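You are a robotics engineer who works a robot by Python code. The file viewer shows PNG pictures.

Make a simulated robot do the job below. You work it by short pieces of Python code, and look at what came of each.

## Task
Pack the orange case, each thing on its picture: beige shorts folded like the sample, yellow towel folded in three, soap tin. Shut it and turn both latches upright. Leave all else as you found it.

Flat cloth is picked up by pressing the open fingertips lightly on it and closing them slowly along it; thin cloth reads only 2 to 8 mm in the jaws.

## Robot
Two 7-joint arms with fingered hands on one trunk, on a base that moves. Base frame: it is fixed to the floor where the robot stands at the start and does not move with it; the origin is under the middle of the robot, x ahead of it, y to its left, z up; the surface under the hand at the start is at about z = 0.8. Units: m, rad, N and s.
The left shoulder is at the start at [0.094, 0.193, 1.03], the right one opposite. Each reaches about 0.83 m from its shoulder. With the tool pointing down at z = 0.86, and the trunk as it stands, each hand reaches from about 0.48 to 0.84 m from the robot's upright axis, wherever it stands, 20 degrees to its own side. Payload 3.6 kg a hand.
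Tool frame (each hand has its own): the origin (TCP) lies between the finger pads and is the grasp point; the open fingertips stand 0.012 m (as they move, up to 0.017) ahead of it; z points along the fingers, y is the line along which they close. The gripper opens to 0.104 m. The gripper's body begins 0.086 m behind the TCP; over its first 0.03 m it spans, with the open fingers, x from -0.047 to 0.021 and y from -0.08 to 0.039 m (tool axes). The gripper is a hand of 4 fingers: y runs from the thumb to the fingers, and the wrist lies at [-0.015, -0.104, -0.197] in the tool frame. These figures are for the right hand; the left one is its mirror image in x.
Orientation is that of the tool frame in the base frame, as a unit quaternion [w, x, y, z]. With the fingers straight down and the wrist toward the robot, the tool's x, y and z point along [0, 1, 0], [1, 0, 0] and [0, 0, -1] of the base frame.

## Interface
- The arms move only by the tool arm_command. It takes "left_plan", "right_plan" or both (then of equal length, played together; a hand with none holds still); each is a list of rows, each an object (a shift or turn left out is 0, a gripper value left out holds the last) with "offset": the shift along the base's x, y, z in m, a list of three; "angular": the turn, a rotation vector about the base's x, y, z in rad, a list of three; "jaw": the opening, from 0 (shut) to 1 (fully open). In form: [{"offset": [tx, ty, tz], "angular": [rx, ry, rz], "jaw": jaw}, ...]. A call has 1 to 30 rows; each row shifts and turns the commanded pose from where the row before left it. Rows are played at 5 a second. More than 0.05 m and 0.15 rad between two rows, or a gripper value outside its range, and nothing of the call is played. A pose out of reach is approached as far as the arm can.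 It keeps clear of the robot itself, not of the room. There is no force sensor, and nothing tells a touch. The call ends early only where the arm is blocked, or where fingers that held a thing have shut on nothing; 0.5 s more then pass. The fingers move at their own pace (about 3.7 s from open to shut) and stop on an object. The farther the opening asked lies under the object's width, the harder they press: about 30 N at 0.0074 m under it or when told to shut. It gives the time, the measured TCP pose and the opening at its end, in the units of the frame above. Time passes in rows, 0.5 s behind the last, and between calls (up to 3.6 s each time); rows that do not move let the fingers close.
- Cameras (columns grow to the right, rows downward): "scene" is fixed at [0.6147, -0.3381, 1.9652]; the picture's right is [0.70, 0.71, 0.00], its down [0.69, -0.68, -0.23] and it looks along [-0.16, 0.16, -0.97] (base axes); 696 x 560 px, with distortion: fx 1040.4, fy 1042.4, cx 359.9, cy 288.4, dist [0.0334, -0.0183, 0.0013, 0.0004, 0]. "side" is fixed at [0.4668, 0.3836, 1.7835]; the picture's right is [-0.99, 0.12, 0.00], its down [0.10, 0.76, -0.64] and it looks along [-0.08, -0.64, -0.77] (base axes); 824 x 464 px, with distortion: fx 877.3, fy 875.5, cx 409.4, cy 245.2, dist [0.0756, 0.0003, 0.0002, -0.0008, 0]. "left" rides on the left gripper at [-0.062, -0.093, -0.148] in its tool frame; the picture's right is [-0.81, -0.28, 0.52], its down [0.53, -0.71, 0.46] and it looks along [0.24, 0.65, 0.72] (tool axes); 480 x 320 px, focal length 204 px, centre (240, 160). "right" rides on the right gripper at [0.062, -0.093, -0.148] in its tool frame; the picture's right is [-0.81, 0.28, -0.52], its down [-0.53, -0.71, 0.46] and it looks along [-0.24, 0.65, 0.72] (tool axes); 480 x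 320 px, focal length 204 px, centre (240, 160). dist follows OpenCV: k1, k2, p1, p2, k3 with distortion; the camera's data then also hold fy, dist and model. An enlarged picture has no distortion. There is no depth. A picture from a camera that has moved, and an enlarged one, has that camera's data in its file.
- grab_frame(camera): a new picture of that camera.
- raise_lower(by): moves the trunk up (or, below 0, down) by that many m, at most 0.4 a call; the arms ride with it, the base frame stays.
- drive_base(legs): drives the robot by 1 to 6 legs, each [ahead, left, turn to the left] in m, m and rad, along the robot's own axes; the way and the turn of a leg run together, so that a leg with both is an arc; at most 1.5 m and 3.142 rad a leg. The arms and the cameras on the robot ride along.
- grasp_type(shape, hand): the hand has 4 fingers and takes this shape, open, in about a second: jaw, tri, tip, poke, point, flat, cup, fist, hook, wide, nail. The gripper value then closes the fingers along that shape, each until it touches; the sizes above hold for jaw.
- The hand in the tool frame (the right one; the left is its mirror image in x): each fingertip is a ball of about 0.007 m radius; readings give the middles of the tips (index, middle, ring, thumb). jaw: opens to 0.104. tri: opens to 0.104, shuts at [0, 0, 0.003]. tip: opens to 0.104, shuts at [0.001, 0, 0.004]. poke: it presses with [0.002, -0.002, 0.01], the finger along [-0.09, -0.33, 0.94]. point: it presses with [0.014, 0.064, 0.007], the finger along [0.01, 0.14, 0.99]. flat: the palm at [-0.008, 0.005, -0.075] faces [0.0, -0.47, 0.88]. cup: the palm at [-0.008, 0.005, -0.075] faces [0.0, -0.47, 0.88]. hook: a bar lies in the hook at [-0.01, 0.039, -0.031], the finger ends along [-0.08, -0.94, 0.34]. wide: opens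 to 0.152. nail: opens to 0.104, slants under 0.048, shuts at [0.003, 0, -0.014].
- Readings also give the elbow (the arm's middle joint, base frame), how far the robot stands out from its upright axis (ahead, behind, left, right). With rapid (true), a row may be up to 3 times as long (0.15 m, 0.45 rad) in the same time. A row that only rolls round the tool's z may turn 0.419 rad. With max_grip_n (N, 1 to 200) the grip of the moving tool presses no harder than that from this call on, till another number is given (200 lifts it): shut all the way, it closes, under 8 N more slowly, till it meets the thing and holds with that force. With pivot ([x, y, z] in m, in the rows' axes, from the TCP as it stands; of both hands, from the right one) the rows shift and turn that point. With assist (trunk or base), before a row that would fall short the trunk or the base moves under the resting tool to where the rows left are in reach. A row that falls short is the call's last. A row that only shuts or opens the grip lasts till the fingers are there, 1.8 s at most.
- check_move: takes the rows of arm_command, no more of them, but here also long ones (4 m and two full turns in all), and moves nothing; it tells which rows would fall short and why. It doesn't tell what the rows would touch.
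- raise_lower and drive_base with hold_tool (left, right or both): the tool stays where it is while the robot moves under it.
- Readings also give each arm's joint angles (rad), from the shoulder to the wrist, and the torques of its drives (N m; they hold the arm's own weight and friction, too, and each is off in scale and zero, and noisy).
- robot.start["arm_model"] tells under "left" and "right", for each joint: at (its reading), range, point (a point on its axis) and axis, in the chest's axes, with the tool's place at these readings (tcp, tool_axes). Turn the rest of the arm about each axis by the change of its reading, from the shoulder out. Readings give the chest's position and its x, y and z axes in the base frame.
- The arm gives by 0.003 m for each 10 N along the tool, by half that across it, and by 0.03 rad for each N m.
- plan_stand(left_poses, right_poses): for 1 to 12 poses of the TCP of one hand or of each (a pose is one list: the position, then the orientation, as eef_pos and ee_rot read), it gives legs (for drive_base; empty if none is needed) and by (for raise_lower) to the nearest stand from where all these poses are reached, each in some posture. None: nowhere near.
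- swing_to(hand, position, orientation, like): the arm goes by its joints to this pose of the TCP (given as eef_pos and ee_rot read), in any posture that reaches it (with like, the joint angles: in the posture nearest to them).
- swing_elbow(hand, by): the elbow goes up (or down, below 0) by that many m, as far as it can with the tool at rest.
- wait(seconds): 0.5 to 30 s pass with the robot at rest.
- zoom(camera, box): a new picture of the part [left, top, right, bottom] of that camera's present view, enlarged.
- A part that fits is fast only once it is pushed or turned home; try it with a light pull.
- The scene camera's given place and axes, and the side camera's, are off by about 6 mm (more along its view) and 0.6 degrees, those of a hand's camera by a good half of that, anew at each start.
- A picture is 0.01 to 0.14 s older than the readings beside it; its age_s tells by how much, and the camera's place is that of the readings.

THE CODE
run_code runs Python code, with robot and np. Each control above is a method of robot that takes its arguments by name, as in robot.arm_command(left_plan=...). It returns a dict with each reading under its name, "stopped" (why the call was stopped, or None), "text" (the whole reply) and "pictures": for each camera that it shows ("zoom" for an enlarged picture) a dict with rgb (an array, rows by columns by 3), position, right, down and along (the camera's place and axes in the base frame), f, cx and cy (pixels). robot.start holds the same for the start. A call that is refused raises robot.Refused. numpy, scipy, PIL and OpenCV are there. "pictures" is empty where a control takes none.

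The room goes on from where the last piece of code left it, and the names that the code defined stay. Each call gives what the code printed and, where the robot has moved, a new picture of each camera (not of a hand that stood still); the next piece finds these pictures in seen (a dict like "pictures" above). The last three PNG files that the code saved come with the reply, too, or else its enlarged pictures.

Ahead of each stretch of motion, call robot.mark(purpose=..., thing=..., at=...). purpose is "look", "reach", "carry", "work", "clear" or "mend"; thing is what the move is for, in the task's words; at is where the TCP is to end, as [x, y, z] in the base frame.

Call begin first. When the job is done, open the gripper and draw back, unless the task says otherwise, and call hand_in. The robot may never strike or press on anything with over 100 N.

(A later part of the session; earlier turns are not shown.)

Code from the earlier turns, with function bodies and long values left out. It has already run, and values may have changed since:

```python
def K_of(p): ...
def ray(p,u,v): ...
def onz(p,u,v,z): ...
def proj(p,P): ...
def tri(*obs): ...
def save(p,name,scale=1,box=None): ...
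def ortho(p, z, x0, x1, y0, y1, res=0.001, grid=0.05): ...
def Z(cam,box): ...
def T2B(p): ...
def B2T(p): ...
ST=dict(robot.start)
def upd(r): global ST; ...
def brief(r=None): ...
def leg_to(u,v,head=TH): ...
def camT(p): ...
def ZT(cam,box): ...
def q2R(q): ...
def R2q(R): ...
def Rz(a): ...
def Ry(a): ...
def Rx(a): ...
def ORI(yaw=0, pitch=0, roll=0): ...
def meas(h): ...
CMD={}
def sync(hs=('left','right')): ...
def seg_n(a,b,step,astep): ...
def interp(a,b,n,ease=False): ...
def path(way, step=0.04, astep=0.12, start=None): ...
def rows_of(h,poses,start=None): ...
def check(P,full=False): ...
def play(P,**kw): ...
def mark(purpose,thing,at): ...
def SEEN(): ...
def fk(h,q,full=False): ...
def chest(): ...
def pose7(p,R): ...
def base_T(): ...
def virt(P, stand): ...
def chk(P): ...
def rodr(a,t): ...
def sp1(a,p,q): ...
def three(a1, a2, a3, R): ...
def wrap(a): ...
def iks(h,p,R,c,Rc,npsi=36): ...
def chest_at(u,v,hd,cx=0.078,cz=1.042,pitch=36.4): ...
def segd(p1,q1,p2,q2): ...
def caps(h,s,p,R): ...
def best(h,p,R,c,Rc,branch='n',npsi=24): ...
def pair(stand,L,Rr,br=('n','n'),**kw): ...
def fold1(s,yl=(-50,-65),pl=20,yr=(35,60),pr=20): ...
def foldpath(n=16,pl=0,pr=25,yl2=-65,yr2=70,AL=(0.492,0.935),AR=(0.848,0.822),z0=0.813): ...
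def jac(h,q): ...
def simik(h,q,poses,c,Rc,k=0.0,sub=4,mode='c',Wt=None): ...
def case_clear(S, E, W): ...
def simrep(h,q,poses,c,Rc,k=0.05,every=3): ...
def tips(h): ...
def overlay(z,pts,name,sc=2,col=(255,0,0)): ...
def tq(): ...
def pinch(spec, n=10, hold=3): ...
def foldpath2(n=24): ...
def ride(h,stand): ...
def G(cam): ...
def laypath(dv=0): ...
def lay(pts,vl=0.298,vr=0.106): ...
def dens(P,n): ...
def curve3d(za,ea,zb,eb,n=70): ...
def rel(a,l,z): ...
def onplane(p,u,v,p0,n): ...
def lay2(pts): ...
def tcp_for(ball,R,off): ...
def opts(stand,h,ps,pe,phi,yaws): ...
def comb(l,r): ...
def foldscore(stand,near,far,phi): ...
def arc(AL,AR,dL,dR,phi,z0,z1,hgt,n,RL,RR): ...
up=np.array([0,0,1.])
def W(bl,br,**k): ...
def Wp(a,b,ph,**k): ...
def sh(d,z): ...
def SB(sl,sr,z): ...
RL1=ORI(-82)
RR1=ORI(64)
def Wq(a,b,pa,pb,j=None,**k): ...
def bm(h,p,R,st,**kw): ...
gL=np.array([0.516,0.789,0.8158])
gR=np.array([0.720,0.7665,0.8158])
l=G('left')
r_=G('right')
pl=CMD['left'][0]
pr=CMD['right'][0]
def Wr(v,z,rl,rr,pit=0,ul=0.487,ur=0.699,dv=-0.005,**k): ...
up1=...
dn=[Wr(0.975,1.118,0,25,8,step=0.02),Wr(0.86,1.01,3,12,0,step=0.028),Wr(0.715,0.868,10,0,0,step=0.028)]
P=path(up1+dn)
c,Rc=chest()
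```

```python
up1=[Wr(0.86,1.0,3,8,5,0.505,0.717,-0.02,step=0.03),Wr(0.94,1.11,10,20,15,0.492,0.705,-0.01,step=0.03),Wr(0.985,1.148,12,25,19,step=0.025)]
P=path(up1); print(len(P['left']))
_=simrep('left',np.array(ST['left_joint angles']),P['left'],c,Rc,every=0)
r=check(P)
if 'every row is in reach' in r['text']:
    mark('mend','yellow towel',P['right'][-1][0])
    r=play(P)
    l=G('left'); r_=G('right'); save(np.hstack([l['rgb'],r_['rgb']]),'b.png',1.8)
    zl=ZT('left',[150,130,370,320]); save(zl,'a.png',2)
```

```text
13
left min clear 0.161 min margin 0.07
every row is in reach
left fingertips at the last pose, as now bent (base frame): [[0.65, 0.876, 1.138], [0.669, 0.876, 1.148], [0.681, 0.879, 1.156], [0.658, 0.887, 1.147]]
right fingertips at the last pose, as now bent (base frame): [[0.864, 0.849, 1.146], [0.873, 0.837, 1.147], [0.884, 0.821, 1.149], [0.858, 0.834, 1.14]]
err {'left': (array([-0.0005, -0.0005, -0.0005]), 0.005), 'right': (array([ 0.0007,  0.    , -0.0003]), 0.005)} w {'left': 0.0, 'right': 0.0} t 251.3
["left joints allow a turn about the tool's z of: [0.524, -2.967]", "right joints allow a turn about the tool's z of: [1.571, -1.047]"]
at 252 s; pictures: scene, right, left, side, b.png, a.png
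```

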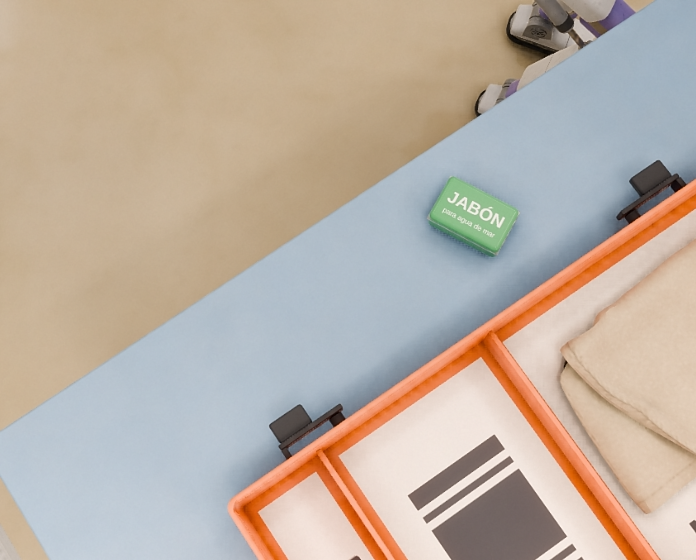

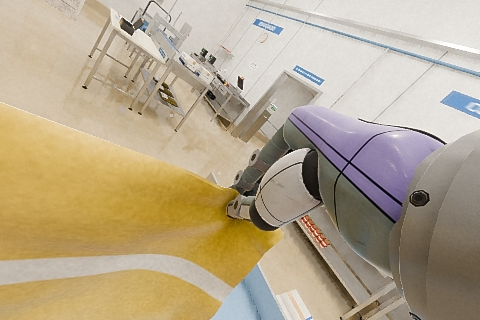

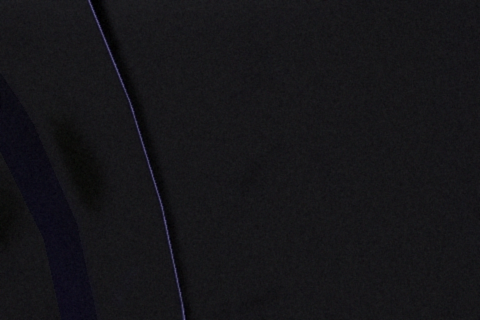

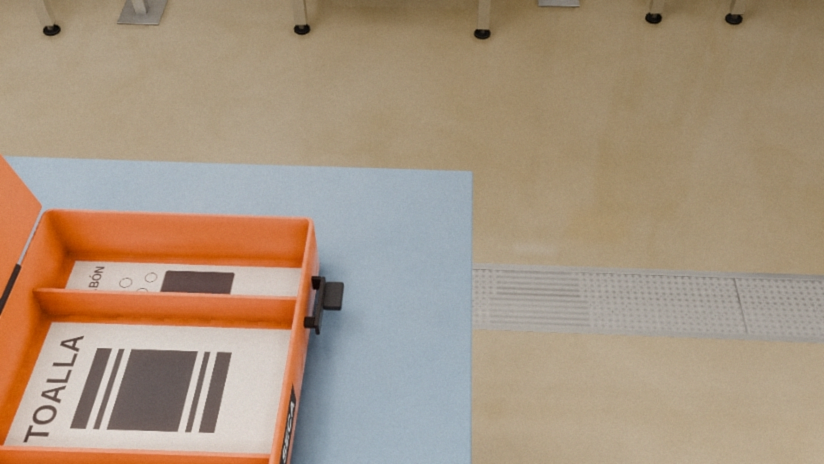

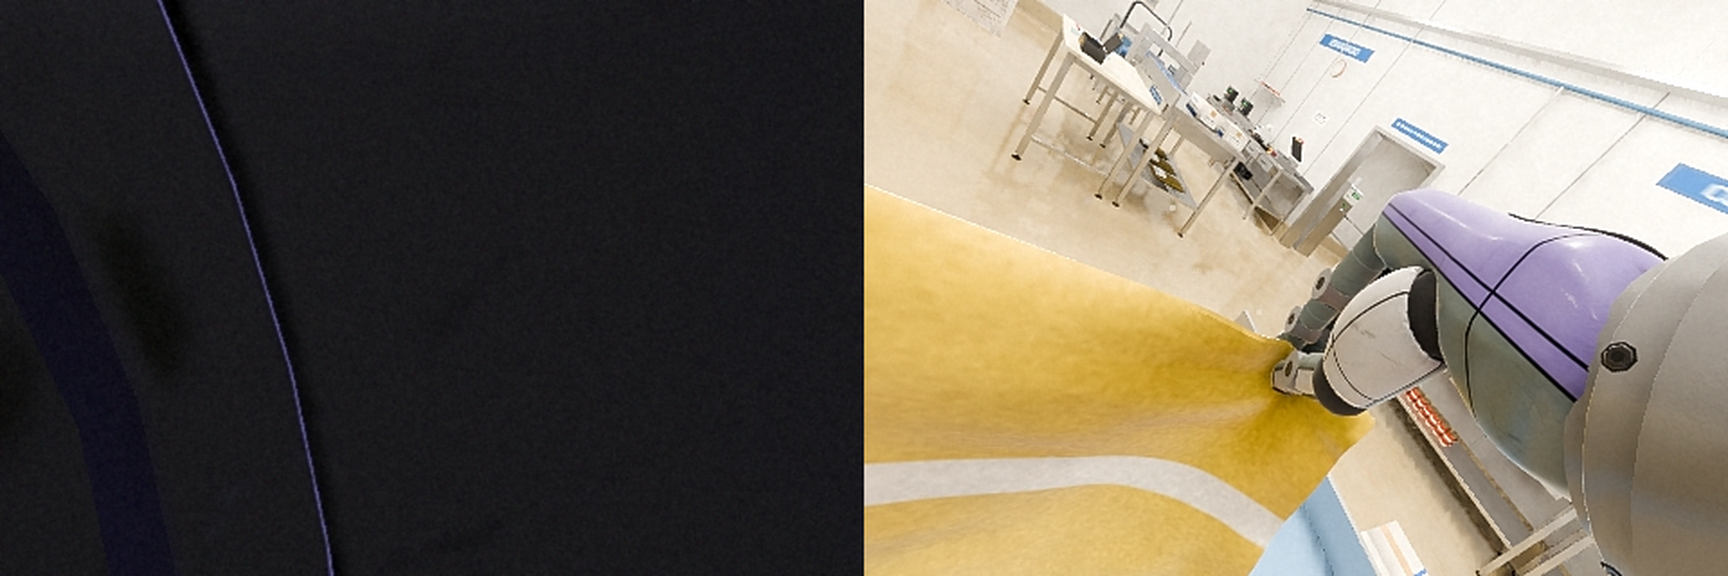

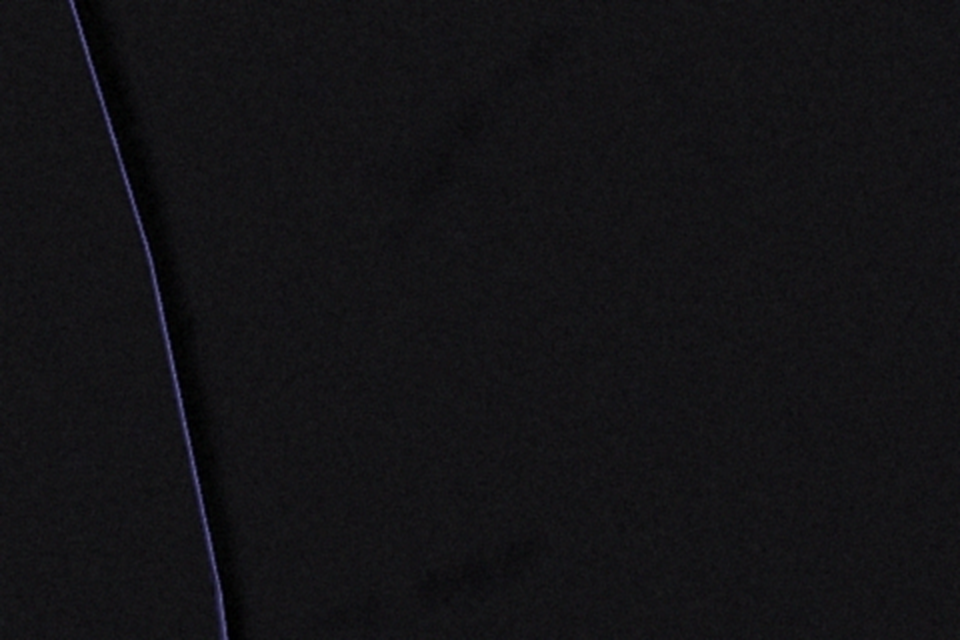

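```python
dn=[Wr(0.972,1.118,10,24,16,step=0.02),Wr(0.86,1.01,5,12,6,step=0.028),Wr(0.715,0.868,10,0,0,step=0.028)]
P=path(dn); print(len(P['left']))
_=simrep('right',np.array(ST['right_joint angles']),P['right'],c,Rc,every=0)
mark('mend','yellow towel',P['right'][-1][0])
r=play(P); print(ST['right_elbow'])
l=G('left'); r_=G('right'); save(np.hstack([l['rgb'],r_['rgb']]),'b.png',1.8)
o1=ortho(l,0.805,0.38,0.82,0.62,1.08,0.0007,0.05); o2=ortho(r_,0.805,0.38,0.82,0.62,1.08,0.0007,0.05)
save(np.hstack([o1,o2]),'c.png')
```

```text
16
right min clear 0.035 min margin 0.52
err {'left': (array([ 0.0008, -0.0004, -0.0004]), 0.004), 'right': (array([ 0.0014, -0.0001, -0.0001]), 0.009)} w {'left': 0.0, 'right': 0.0} t 256.5
["left joints allow a turn about the tool's z of: [1.396, -3.142]", "right joints allow a turn about the tool's z of: [2.793, -2.967]"]
[0.648, 0.219, 1.018]
at 257 s; pictures: scene, right, left, side, b.png, c.png
```

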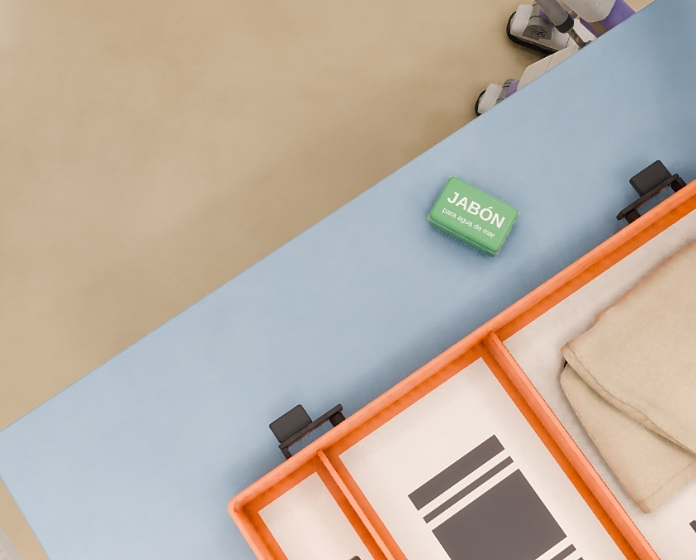

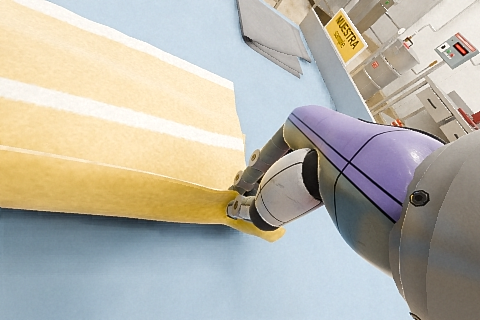

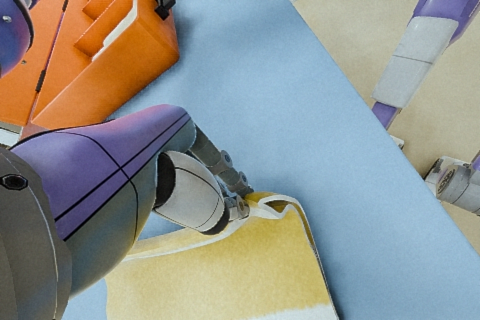

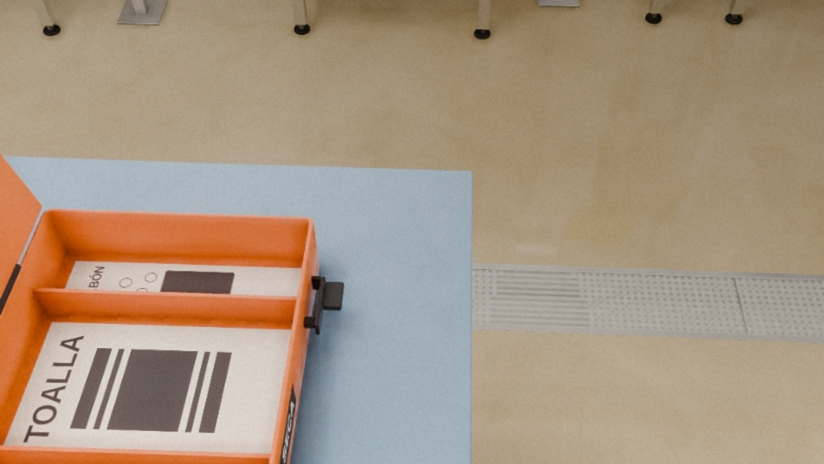

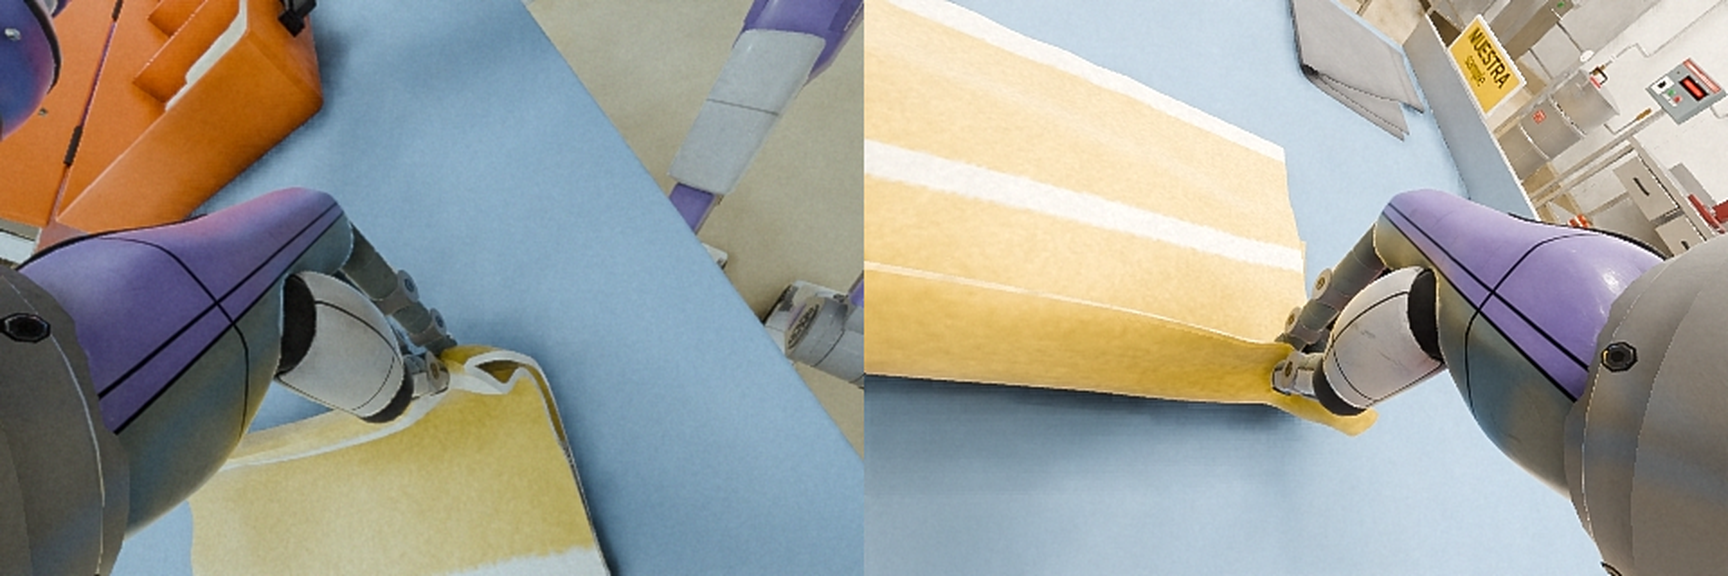

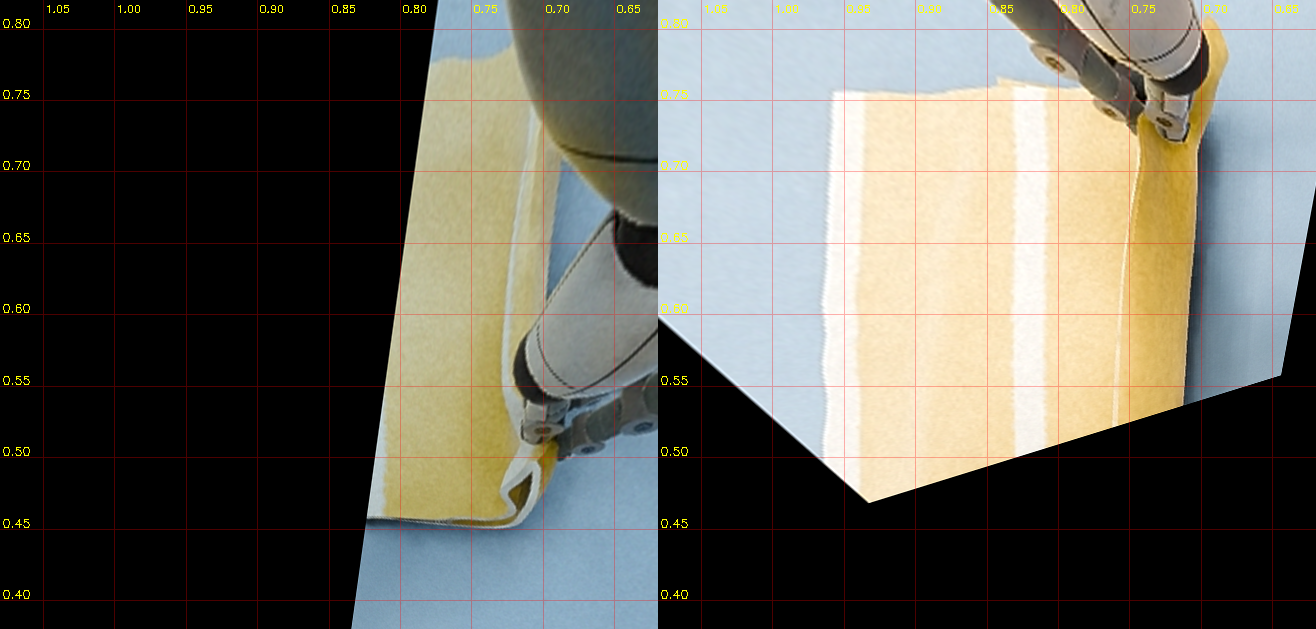

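```python
def ps(z,pit,rl,rr,v=-0.03,yl_=-75,yr_=62):
    L=[pose7(np.array([0.648,v,z]),Rx(rl)@Ry(-pit)@ORI(yl_))]; R=[pose7(np.array([0.857,v,z]),Rx(rr)@Ry(-pit)@ORI(yr_))]
    r=robot.plan_stand(left_poses=L,right_poses=R); print(z,pit,rl,rr,'->',r['text'][:300].replace('\n',' | '))
    return r
for a in [(1.27,0,0,0),(1.27,10,0,20),(1.27,20,0,30),(1.27,30,-10,30),(0.84,0,0,0)]: r=ps(*a)
print(r.keys())
```

```text
1.27 0 0 0 -> legs: [[-0.15, -0.525, 0.0], [0.0, 0.0, -0.262]] | by: 0.2
1.27 10 0 20 -> legs: [[-0.15, -0.525, 0.0]] | by: 0.2
1.27 20 0 30 -> legs: [[-0.15, -0.525, 0.0]] | by: 0.2
1.27 30 -10 30 -> legs: [[-0.15, -0.45, 0.0]] | by: 0.2
0.84 0 0 0 -> legs: [[-0.225, -0.525, 0.0]] | by: 0.0
dict_keys(['stopped', 'text', 'legs', 'by', 'pictures'])
at 257 s; pictures: scene, side
```

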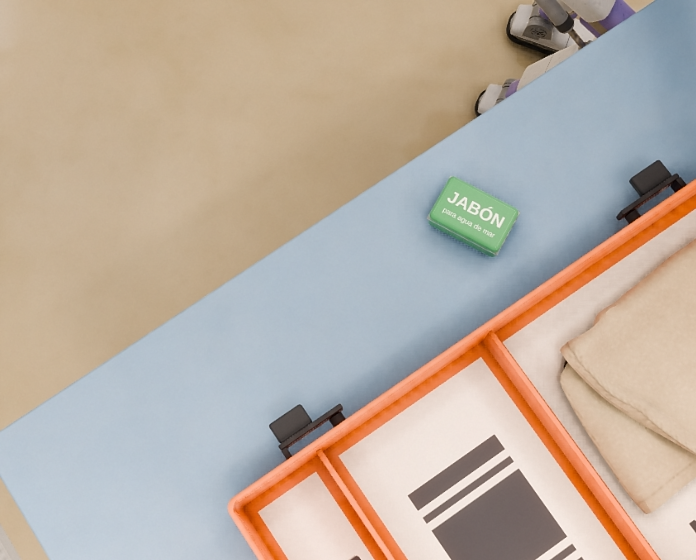

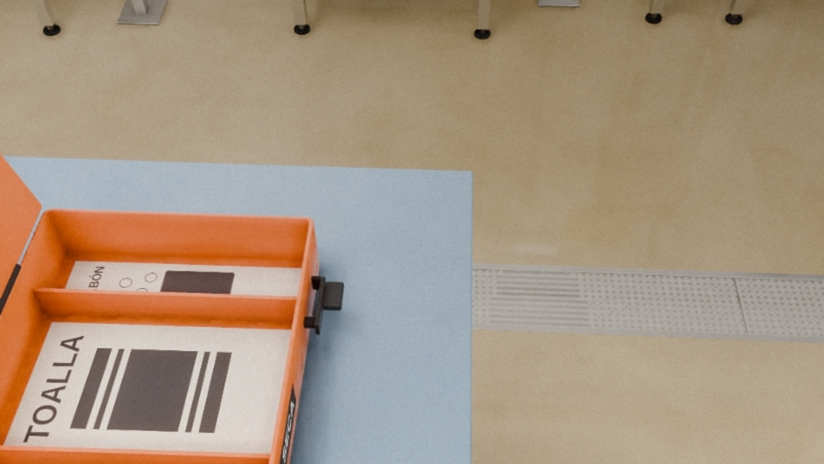

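```python
pl=CMD['left'][0]; pr=CMD['right'][0]
P=path([Wq(pl+[0,-0.004,-0.008],pr+[0,-0.004,-0.004],6,0,0.37,n=6),Wq(pl+[0,0.01,0.025],pr+[0,0.01,0.025],0,0,0.37,n=3)])
mark('clear','yellow towel',P['right'][-1][0])
r=play(P); tq()
l=G('left'); r_=G('right'); save(np.hstack([l['rgb'],r_['rgb']]),'b.png',1.8)
o1=ortho(l,0.806,0.38,0.82,0.62,1.08,0.0007,0.05); o2=ortho(r_,0.806,0.38,0.82,0.62,1.08,0.0007,0.05)
save(np.hstack([o1,o2]),'c.png')
```

```text
err {'left': (array([ 0.    , -0.0011, -0.0002]), 0.004), 'right': (array([ 0.0015,  0.0004, -0.0002]), 0.006)} w {'left': 0.0393, 'right': 0.0399} t 258.8
["left joints allow a turn about the tool's z of: [1.745, -3.491]", "right joints allow a turn about the tool's z of: [2.967, -2.967]"]
tqL [14.23, -0.67, 6.69, 0.08, 0.43, 0.5, 0.01] tqR [12.83, 0.74, 7.61, -0.41, -0.19, 0.45, 0.1]
tipsL [[-0.0065, 0.027, 0.004], [0.0109, 0.0261, 0.0044], [0.0273, 0.0275, 0.0003], [0.0005, -0.0282, 0.0027]]
tipsR [[0.0061, 0.0267, 0.0037], [-0.0113, 0.0268, 0.0044], [-0.0267, 0.0263, 0.0005], [0.0001, -0.0264, 0.0032]]
at 259 s; pictures: scene, right, left, side, b.png, c.png
```

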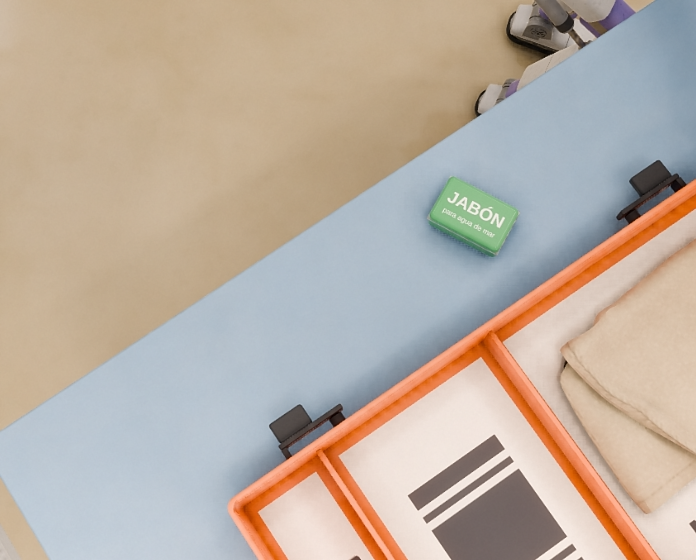

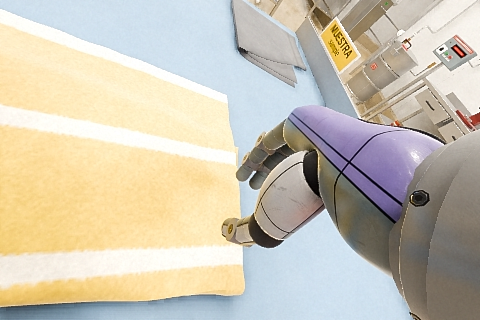

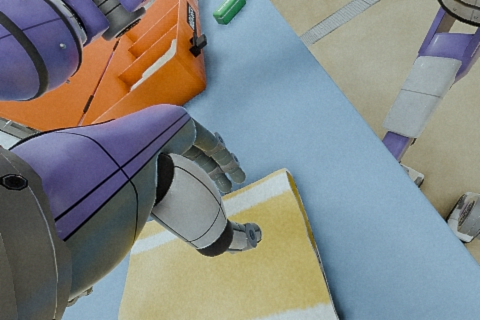

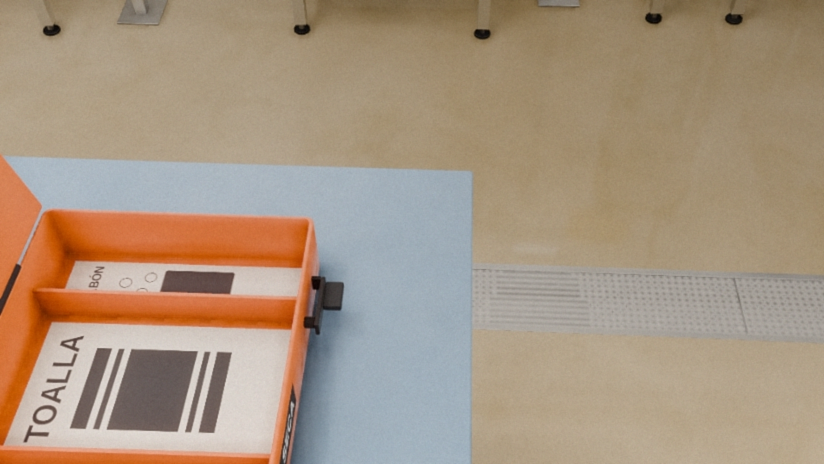

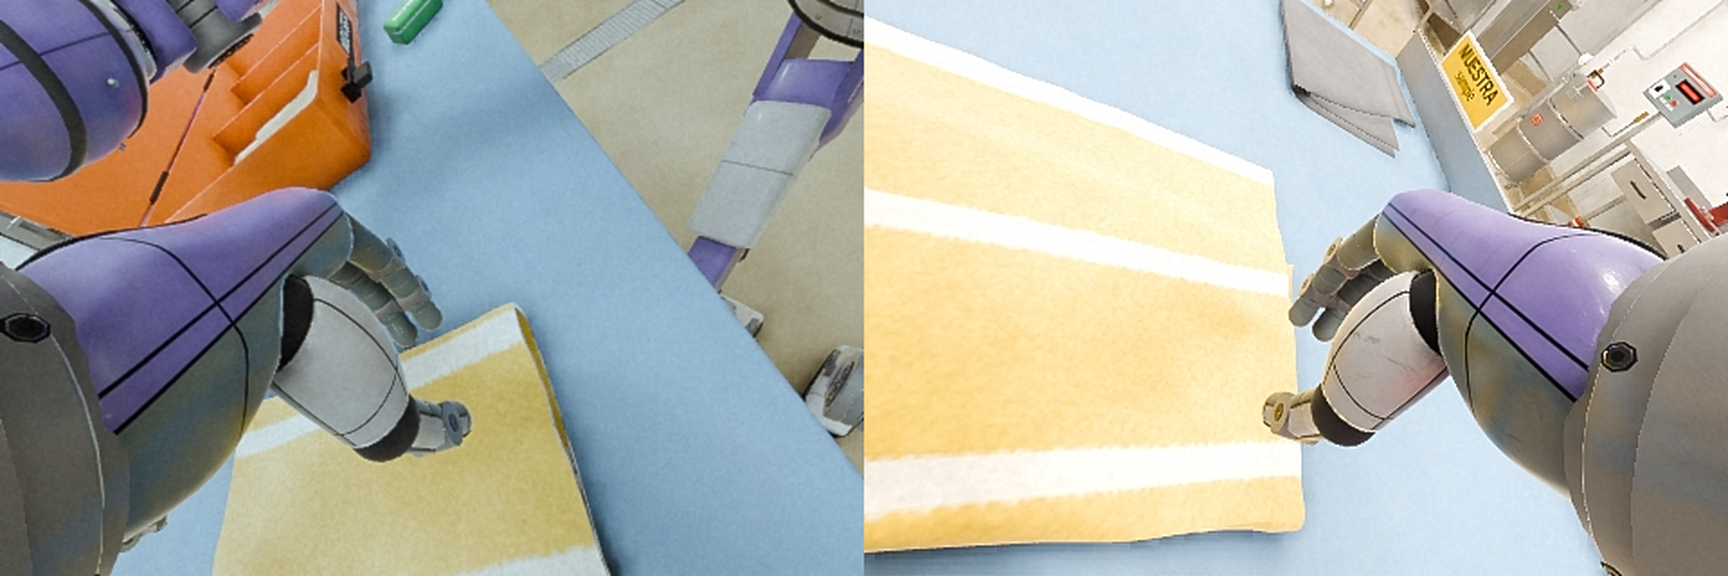

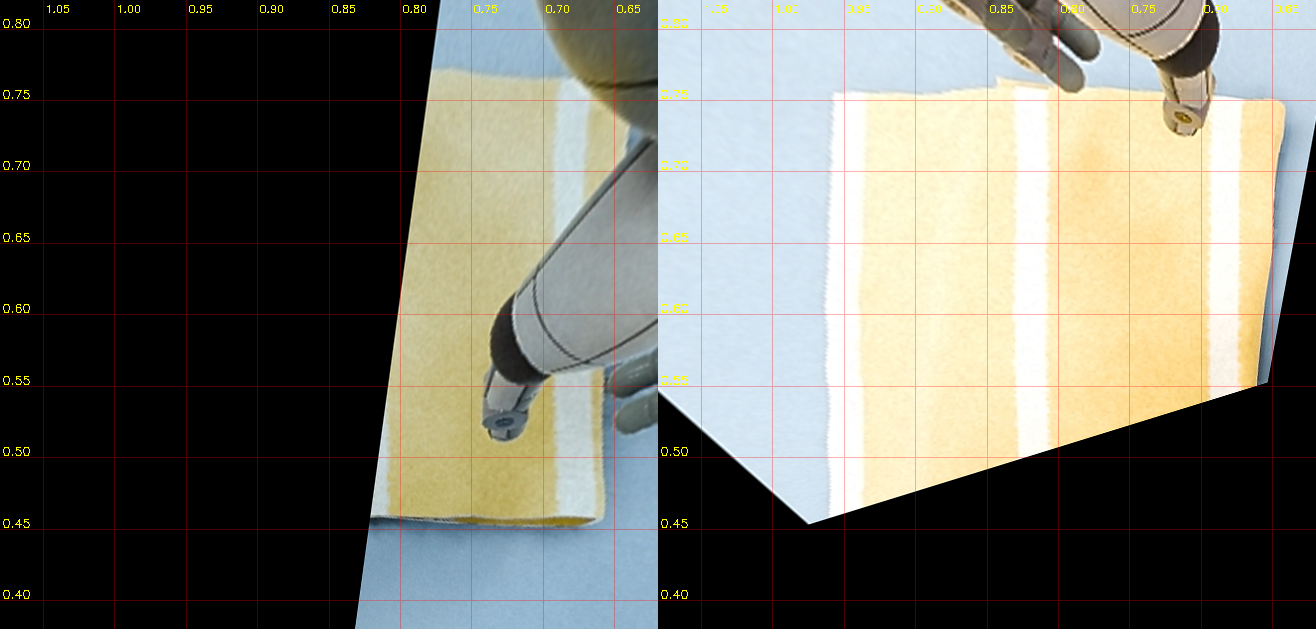

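```python
RL1=ORI(-78); RR1=ORI(66)
gL=np.array([0.497,0.927,0.8128]); gR=np.array([0.708,0.925,0.8128])
P=path([Wq([0.494,0.87,0.875],[0.705,0.865,0.875],0,0,0.37,step=0.04),Wq(gL+up*0.018,gR+up*0.018,0,0,0.37,n=3),Wq(gL,gR,0,0,0.37,n=3)])
r=check(P)
if 'every row is in reach' in r['text']:
    mark('mend','yellow towel',gR)
    r=play(P); tq()
    r=play(pinch({'left':(0.016,0.0),'right':(-0.016,0.0)},n=8,hold=3)); tq()
    pl=CMD['left'][0]; pr=CMD['right'][0]
    r=play(path([Wq(pl+up*0.012,pr+up*0.012,0,0,n=2),Wq(pl+[0,0.065,0.05],pr+[0,0.065,0.05],0,8,n=4)]))
    l=G('left'); r_=G('right'); save(np.hstack([l['rgb'],r_['rgb']]),'b.png',1.8)
    o1=ortho(l,0.806,0.38,0.82,0.62,1.08,0.0007,0.05); o2=ortho(r_,0.806,0.38,0.82,0.62,1.08,0.0007,0.05)
    save(np.hstack([o1,o2]),'c.png')
```

```text
every row is in reach
left fingertips at the last pose, as now bent (base frame): [[0.65, 0.795, 0.809], [0.667, 0.797, 0.809], [0.683, 0.796, 0.813], [0.654, 0.849, 0.81]]
right fingertips at the last pose, as now bent (base frame): [[0.874, 0.808, 0.809], [0.888, 0.799, 0.809], [0.901, 0.79, 0.812], [0.849, 0.761, 0.81]]
err {'left': (array([ 0.0002, -0.0008,  0.0016]), 0.005), 'right': (array([0.0024, 0.0005, 0.0017]), 0.003)} w {'left': 0.0393, 'right': 0.0399} t 261.2
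["left joints allow a turn about the tool's z of: [1.745, -3.665]", "right joints allow a turn about the tool's z of: [1.745, -0.873]"]
tqL [13.24, 0.79, 5.16, 1.0, 0.31, 0.12, -0.06] tqR [16.8, 0.14, 6.37, 0.94, -0.1, 0.24, 0.13]
tipsL [[-0.0052, 0.0259, 0.0041], [0.0109, 0.0261, 0.0044], [0.0273, 0.0275, 0.0003], [0.0002, -0.0288, 0.0027]]
tipsR [[0.0061, 0.0267, 0.0037], [-0.0111, 0.0256, 0.0038], [-0.0267, 0.0263, 0.0005], [0.0001, -0.0264, 0.0032]]
err {'left': (array([ 0.0004, -0.0008,  0.0017]), 0.005), 'right': (array([ 0.0022, -0.0001,  0.0022]), 0.003)} w {'left': 0.0, 'right': 0.0} t 263.8
["left joints allow a turn about the tool's z of: [1.745, -3.491]", "right joints allow a turn about the tool's z of: [1.92, -1.047]"]
tqL [13.61, 0.32, 4.93, 1.04, 0.24, 0.13, 0.01] tqR [15.36, 0.03, 6.0, 0.66, -0.14, 0.12, 0.12]
tipsL [[-0.0066, 0.0049, 0.0052], [0.0098, 0.0047, 0.0041], [0.0281, 0.0, -0.0005], [-0.0005, -0.0102, 0.0047]]
tipsR [[0.0058, 0.0038, 0.0045], [-0.0112, 0.0048, 0.0051], [-0.0278, -0.0002, 0.0007], [-0.0008, -0.0122, 0.003]]
err {'left': (array([ 0.0004, -0.0006, -0.0008]), 0.005), 'right': (array([ 0.0027, -0.0005, -0.0002]), 0.008)} w {'left': 0.0, 'right': 0.0} t 265.6
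["left joints allow a turn about the tool's z of: [1.92, -4.189]", "right joints allow a turn about the tool's z of: [1.571, -0.873]"]
at 266 s; pictures: scene, right, left, side, b.png, c.png
```

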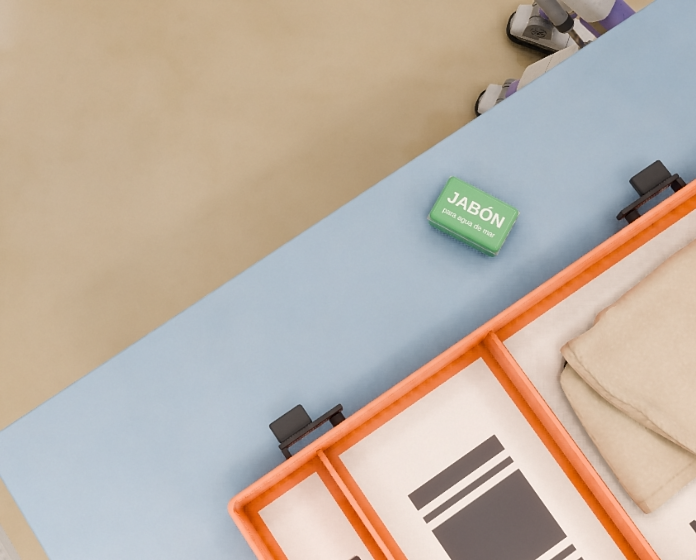

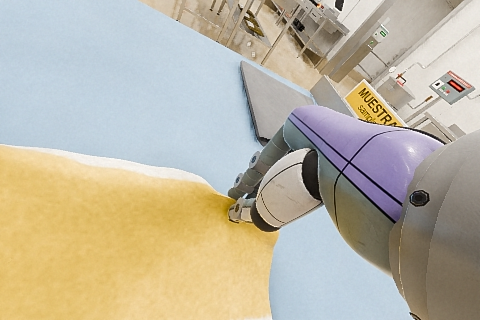

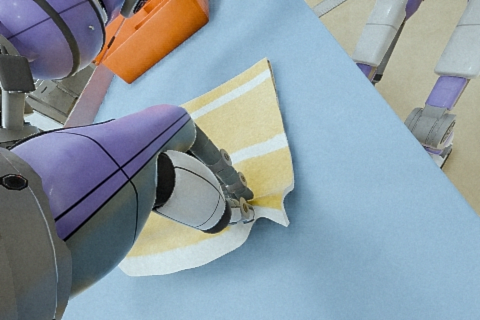

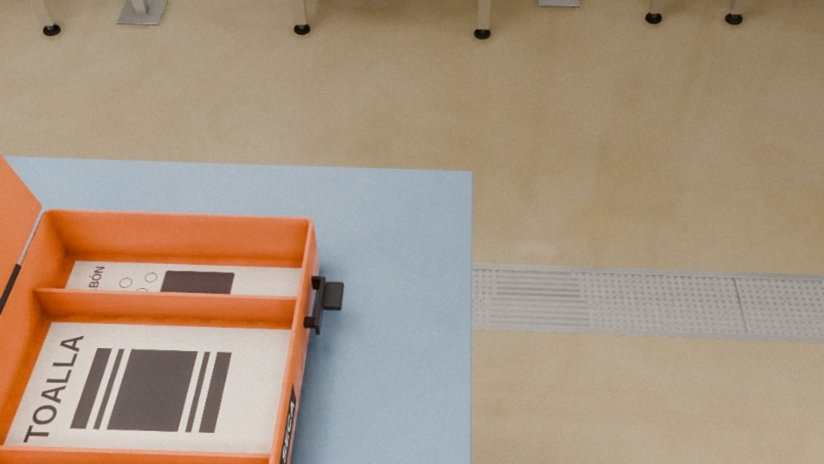

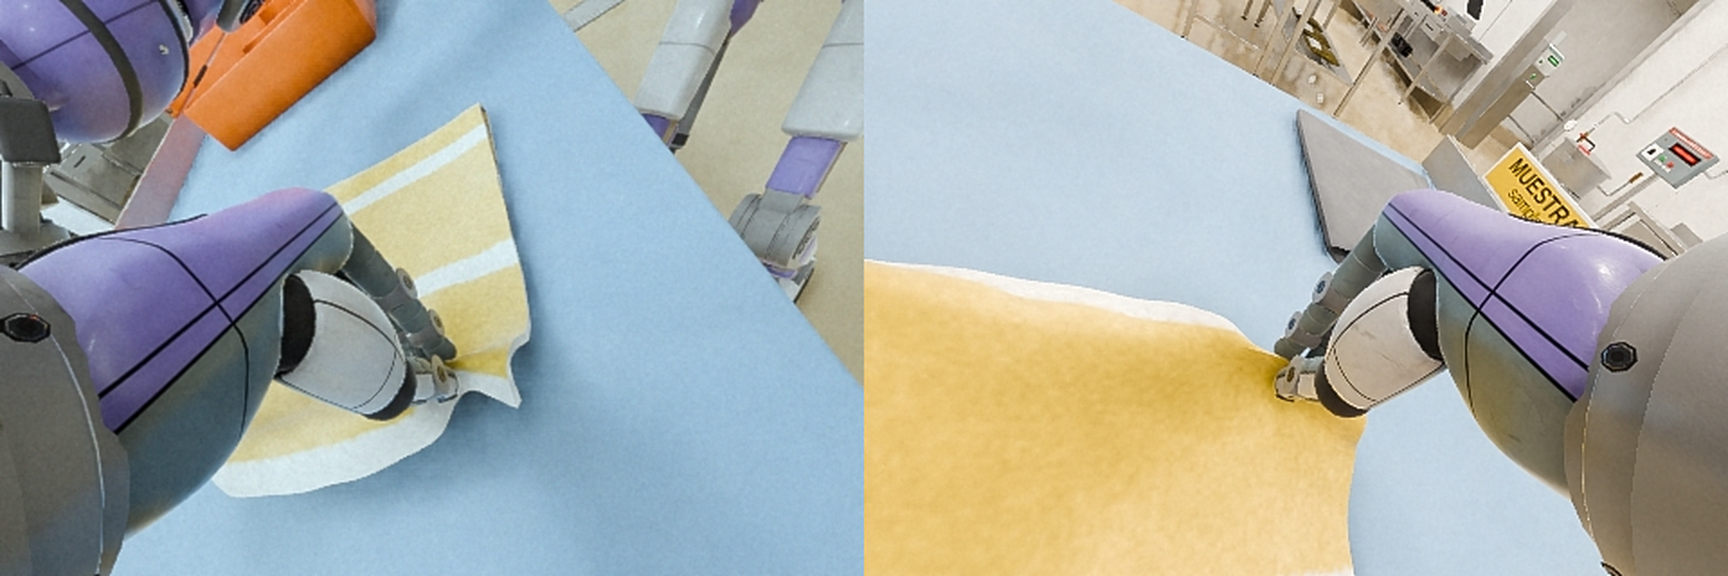

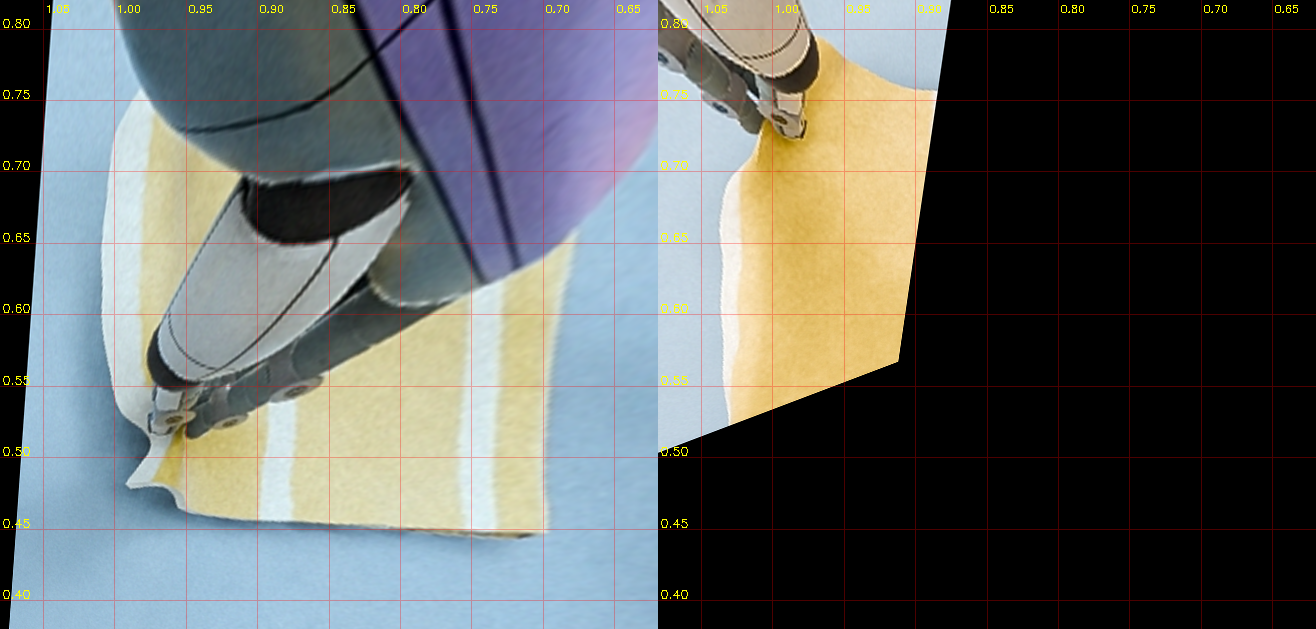

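```python
pl=CMD['left'][0]; pr=CMD['right'][0]; print(pl,pr)
way=[Wq(pl+[0,0.06,-0.005],pr+[0,0.06,-0.005],4,22,step=0.018),Wq(pl+[0,0.108,-0.028],pr+[0,0.108,-0.026],5,28,step=0.018)]
P=path(way); print(len(P['left']))
c,Rc=chest()
_=simrep('right',np.array(ST['right_joint angles']),P['right'],c,Rc,every=3)
_=simrep('left',np.array(ST['left_joint angles']),P['left'],c,Rc,every=3)
r=check(P)
```

```text
[0.5003 0.9763 0.8628] [0.7015 0.9754 0.8628]
7
r 0 E [0.608 0.572 0.995] W [0.673 0.852 1.035] clear 0.123 mg 0.73 [ 2.05  0.33 -1.3   1.21  1.17 -0.92  0.37]
r 3 E [0.597 0.59  0.973] W [0.673 0.867 1.003] clear 0.101 mg 0.66 [ 1.98  0.26 -1.25  1.13  1.1  -0.71  0.37]
r 6 E [0.571 0.63  0.957] W [0.673 0.901 0.963] clear 0.085 mg 0.51 [ 1.93  0.11 -1.22  0.88  1.14 -0.52  0.24]
right min clear 0.085 min margin 0.51
l 0 E [0.21  1.076 1.002] W [0.493 1.093 1.061] clear 0.161 mg 0.40 [ 2.04  0.7  -1.21  1.38  2.   -1.6  -1.24]
l 3 E [0.214 1.075 1.006] W [0.493 1.128 1.062] clear 0.164 mg 0.34 [ 2.06  0.69 -1.21  1.24  1.95 -1.67 -1.36]
l 6 E [0.225 1.071 1.003] W [0.493 1.172 1.04 ] clear 0.155 mg 0.29 [ 2.05  0.65 -1.22  1.02  1.9  -1.71 -1.54]
left min clear 0.155 min margin 0.29
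every row is in reach
left fingertips at the last pose, as now bent (base frame): [[0.681, 0.972, 0.83], [0.693, 0.972, 0.83], [0.715, 0.978, 0.835], [0.686, 0.987, 0.831]]
right fingertips at the last pose, as now bent (base frame): [[0.883, 0.947, 0.836], [0.899, 0.94, 0.832], [0.91, 0.926, 0.831], [0.88, 0.932, 0.827]]
at 266 s; pictures: scene, side
```

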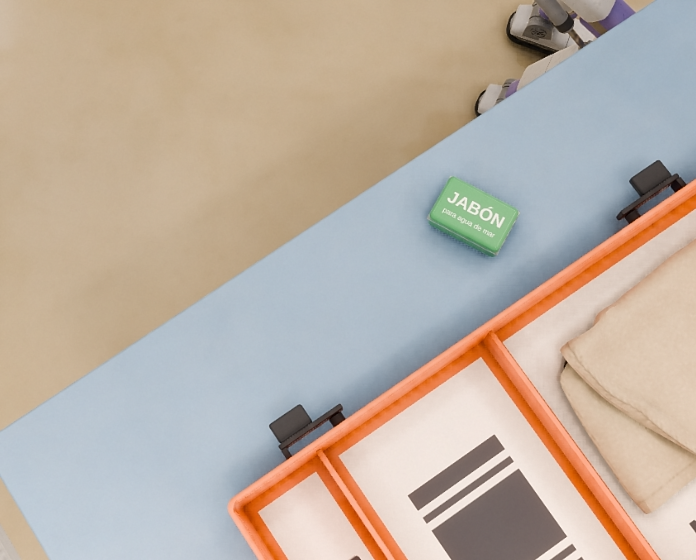

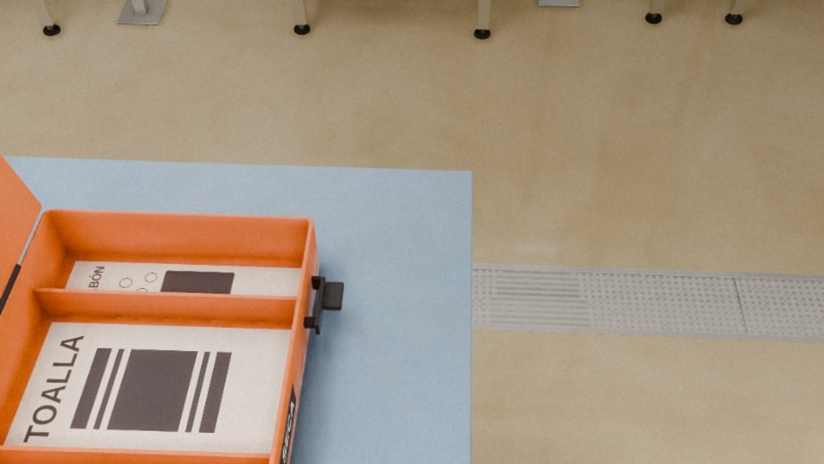

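```python
mark('mend','yellow towel',P['right'][-1][0])
r=play(P)
l=G('left'); r_=G('right'); save(np.hstack([l['rgb'],r_['rgb']]),'b.png',1.8)
o1=ortho(l,0.807,0.38,0.82,0.68,1.14,0.0007,0.05); o2=ortho(r_,0.806,0.38,0.82,0.68,1.14,0.0007,0.05)
save(np.hstack([o1,o2]),'c.png')
zl=ZT('left',[210,40,330,200]); save(zl,'a.png',2)
```

```text
err {'left': (array([ 0.0007, -0.0002, -0.0002]), 0.004), 'right': (array([ 0.002 ,  0.0002, -0.0003]), 0.003)} w {'left': 0.0, 'right': 0.0} t 267.7
["left joints allow a turn about the tool's z of: [1.396, -4.363]", "right joints allow a turn about the tool's z of: [0.0, 0.0]"]
at 268 s; pictures: scene, right, left, side, b.png, c.png, a.png
```

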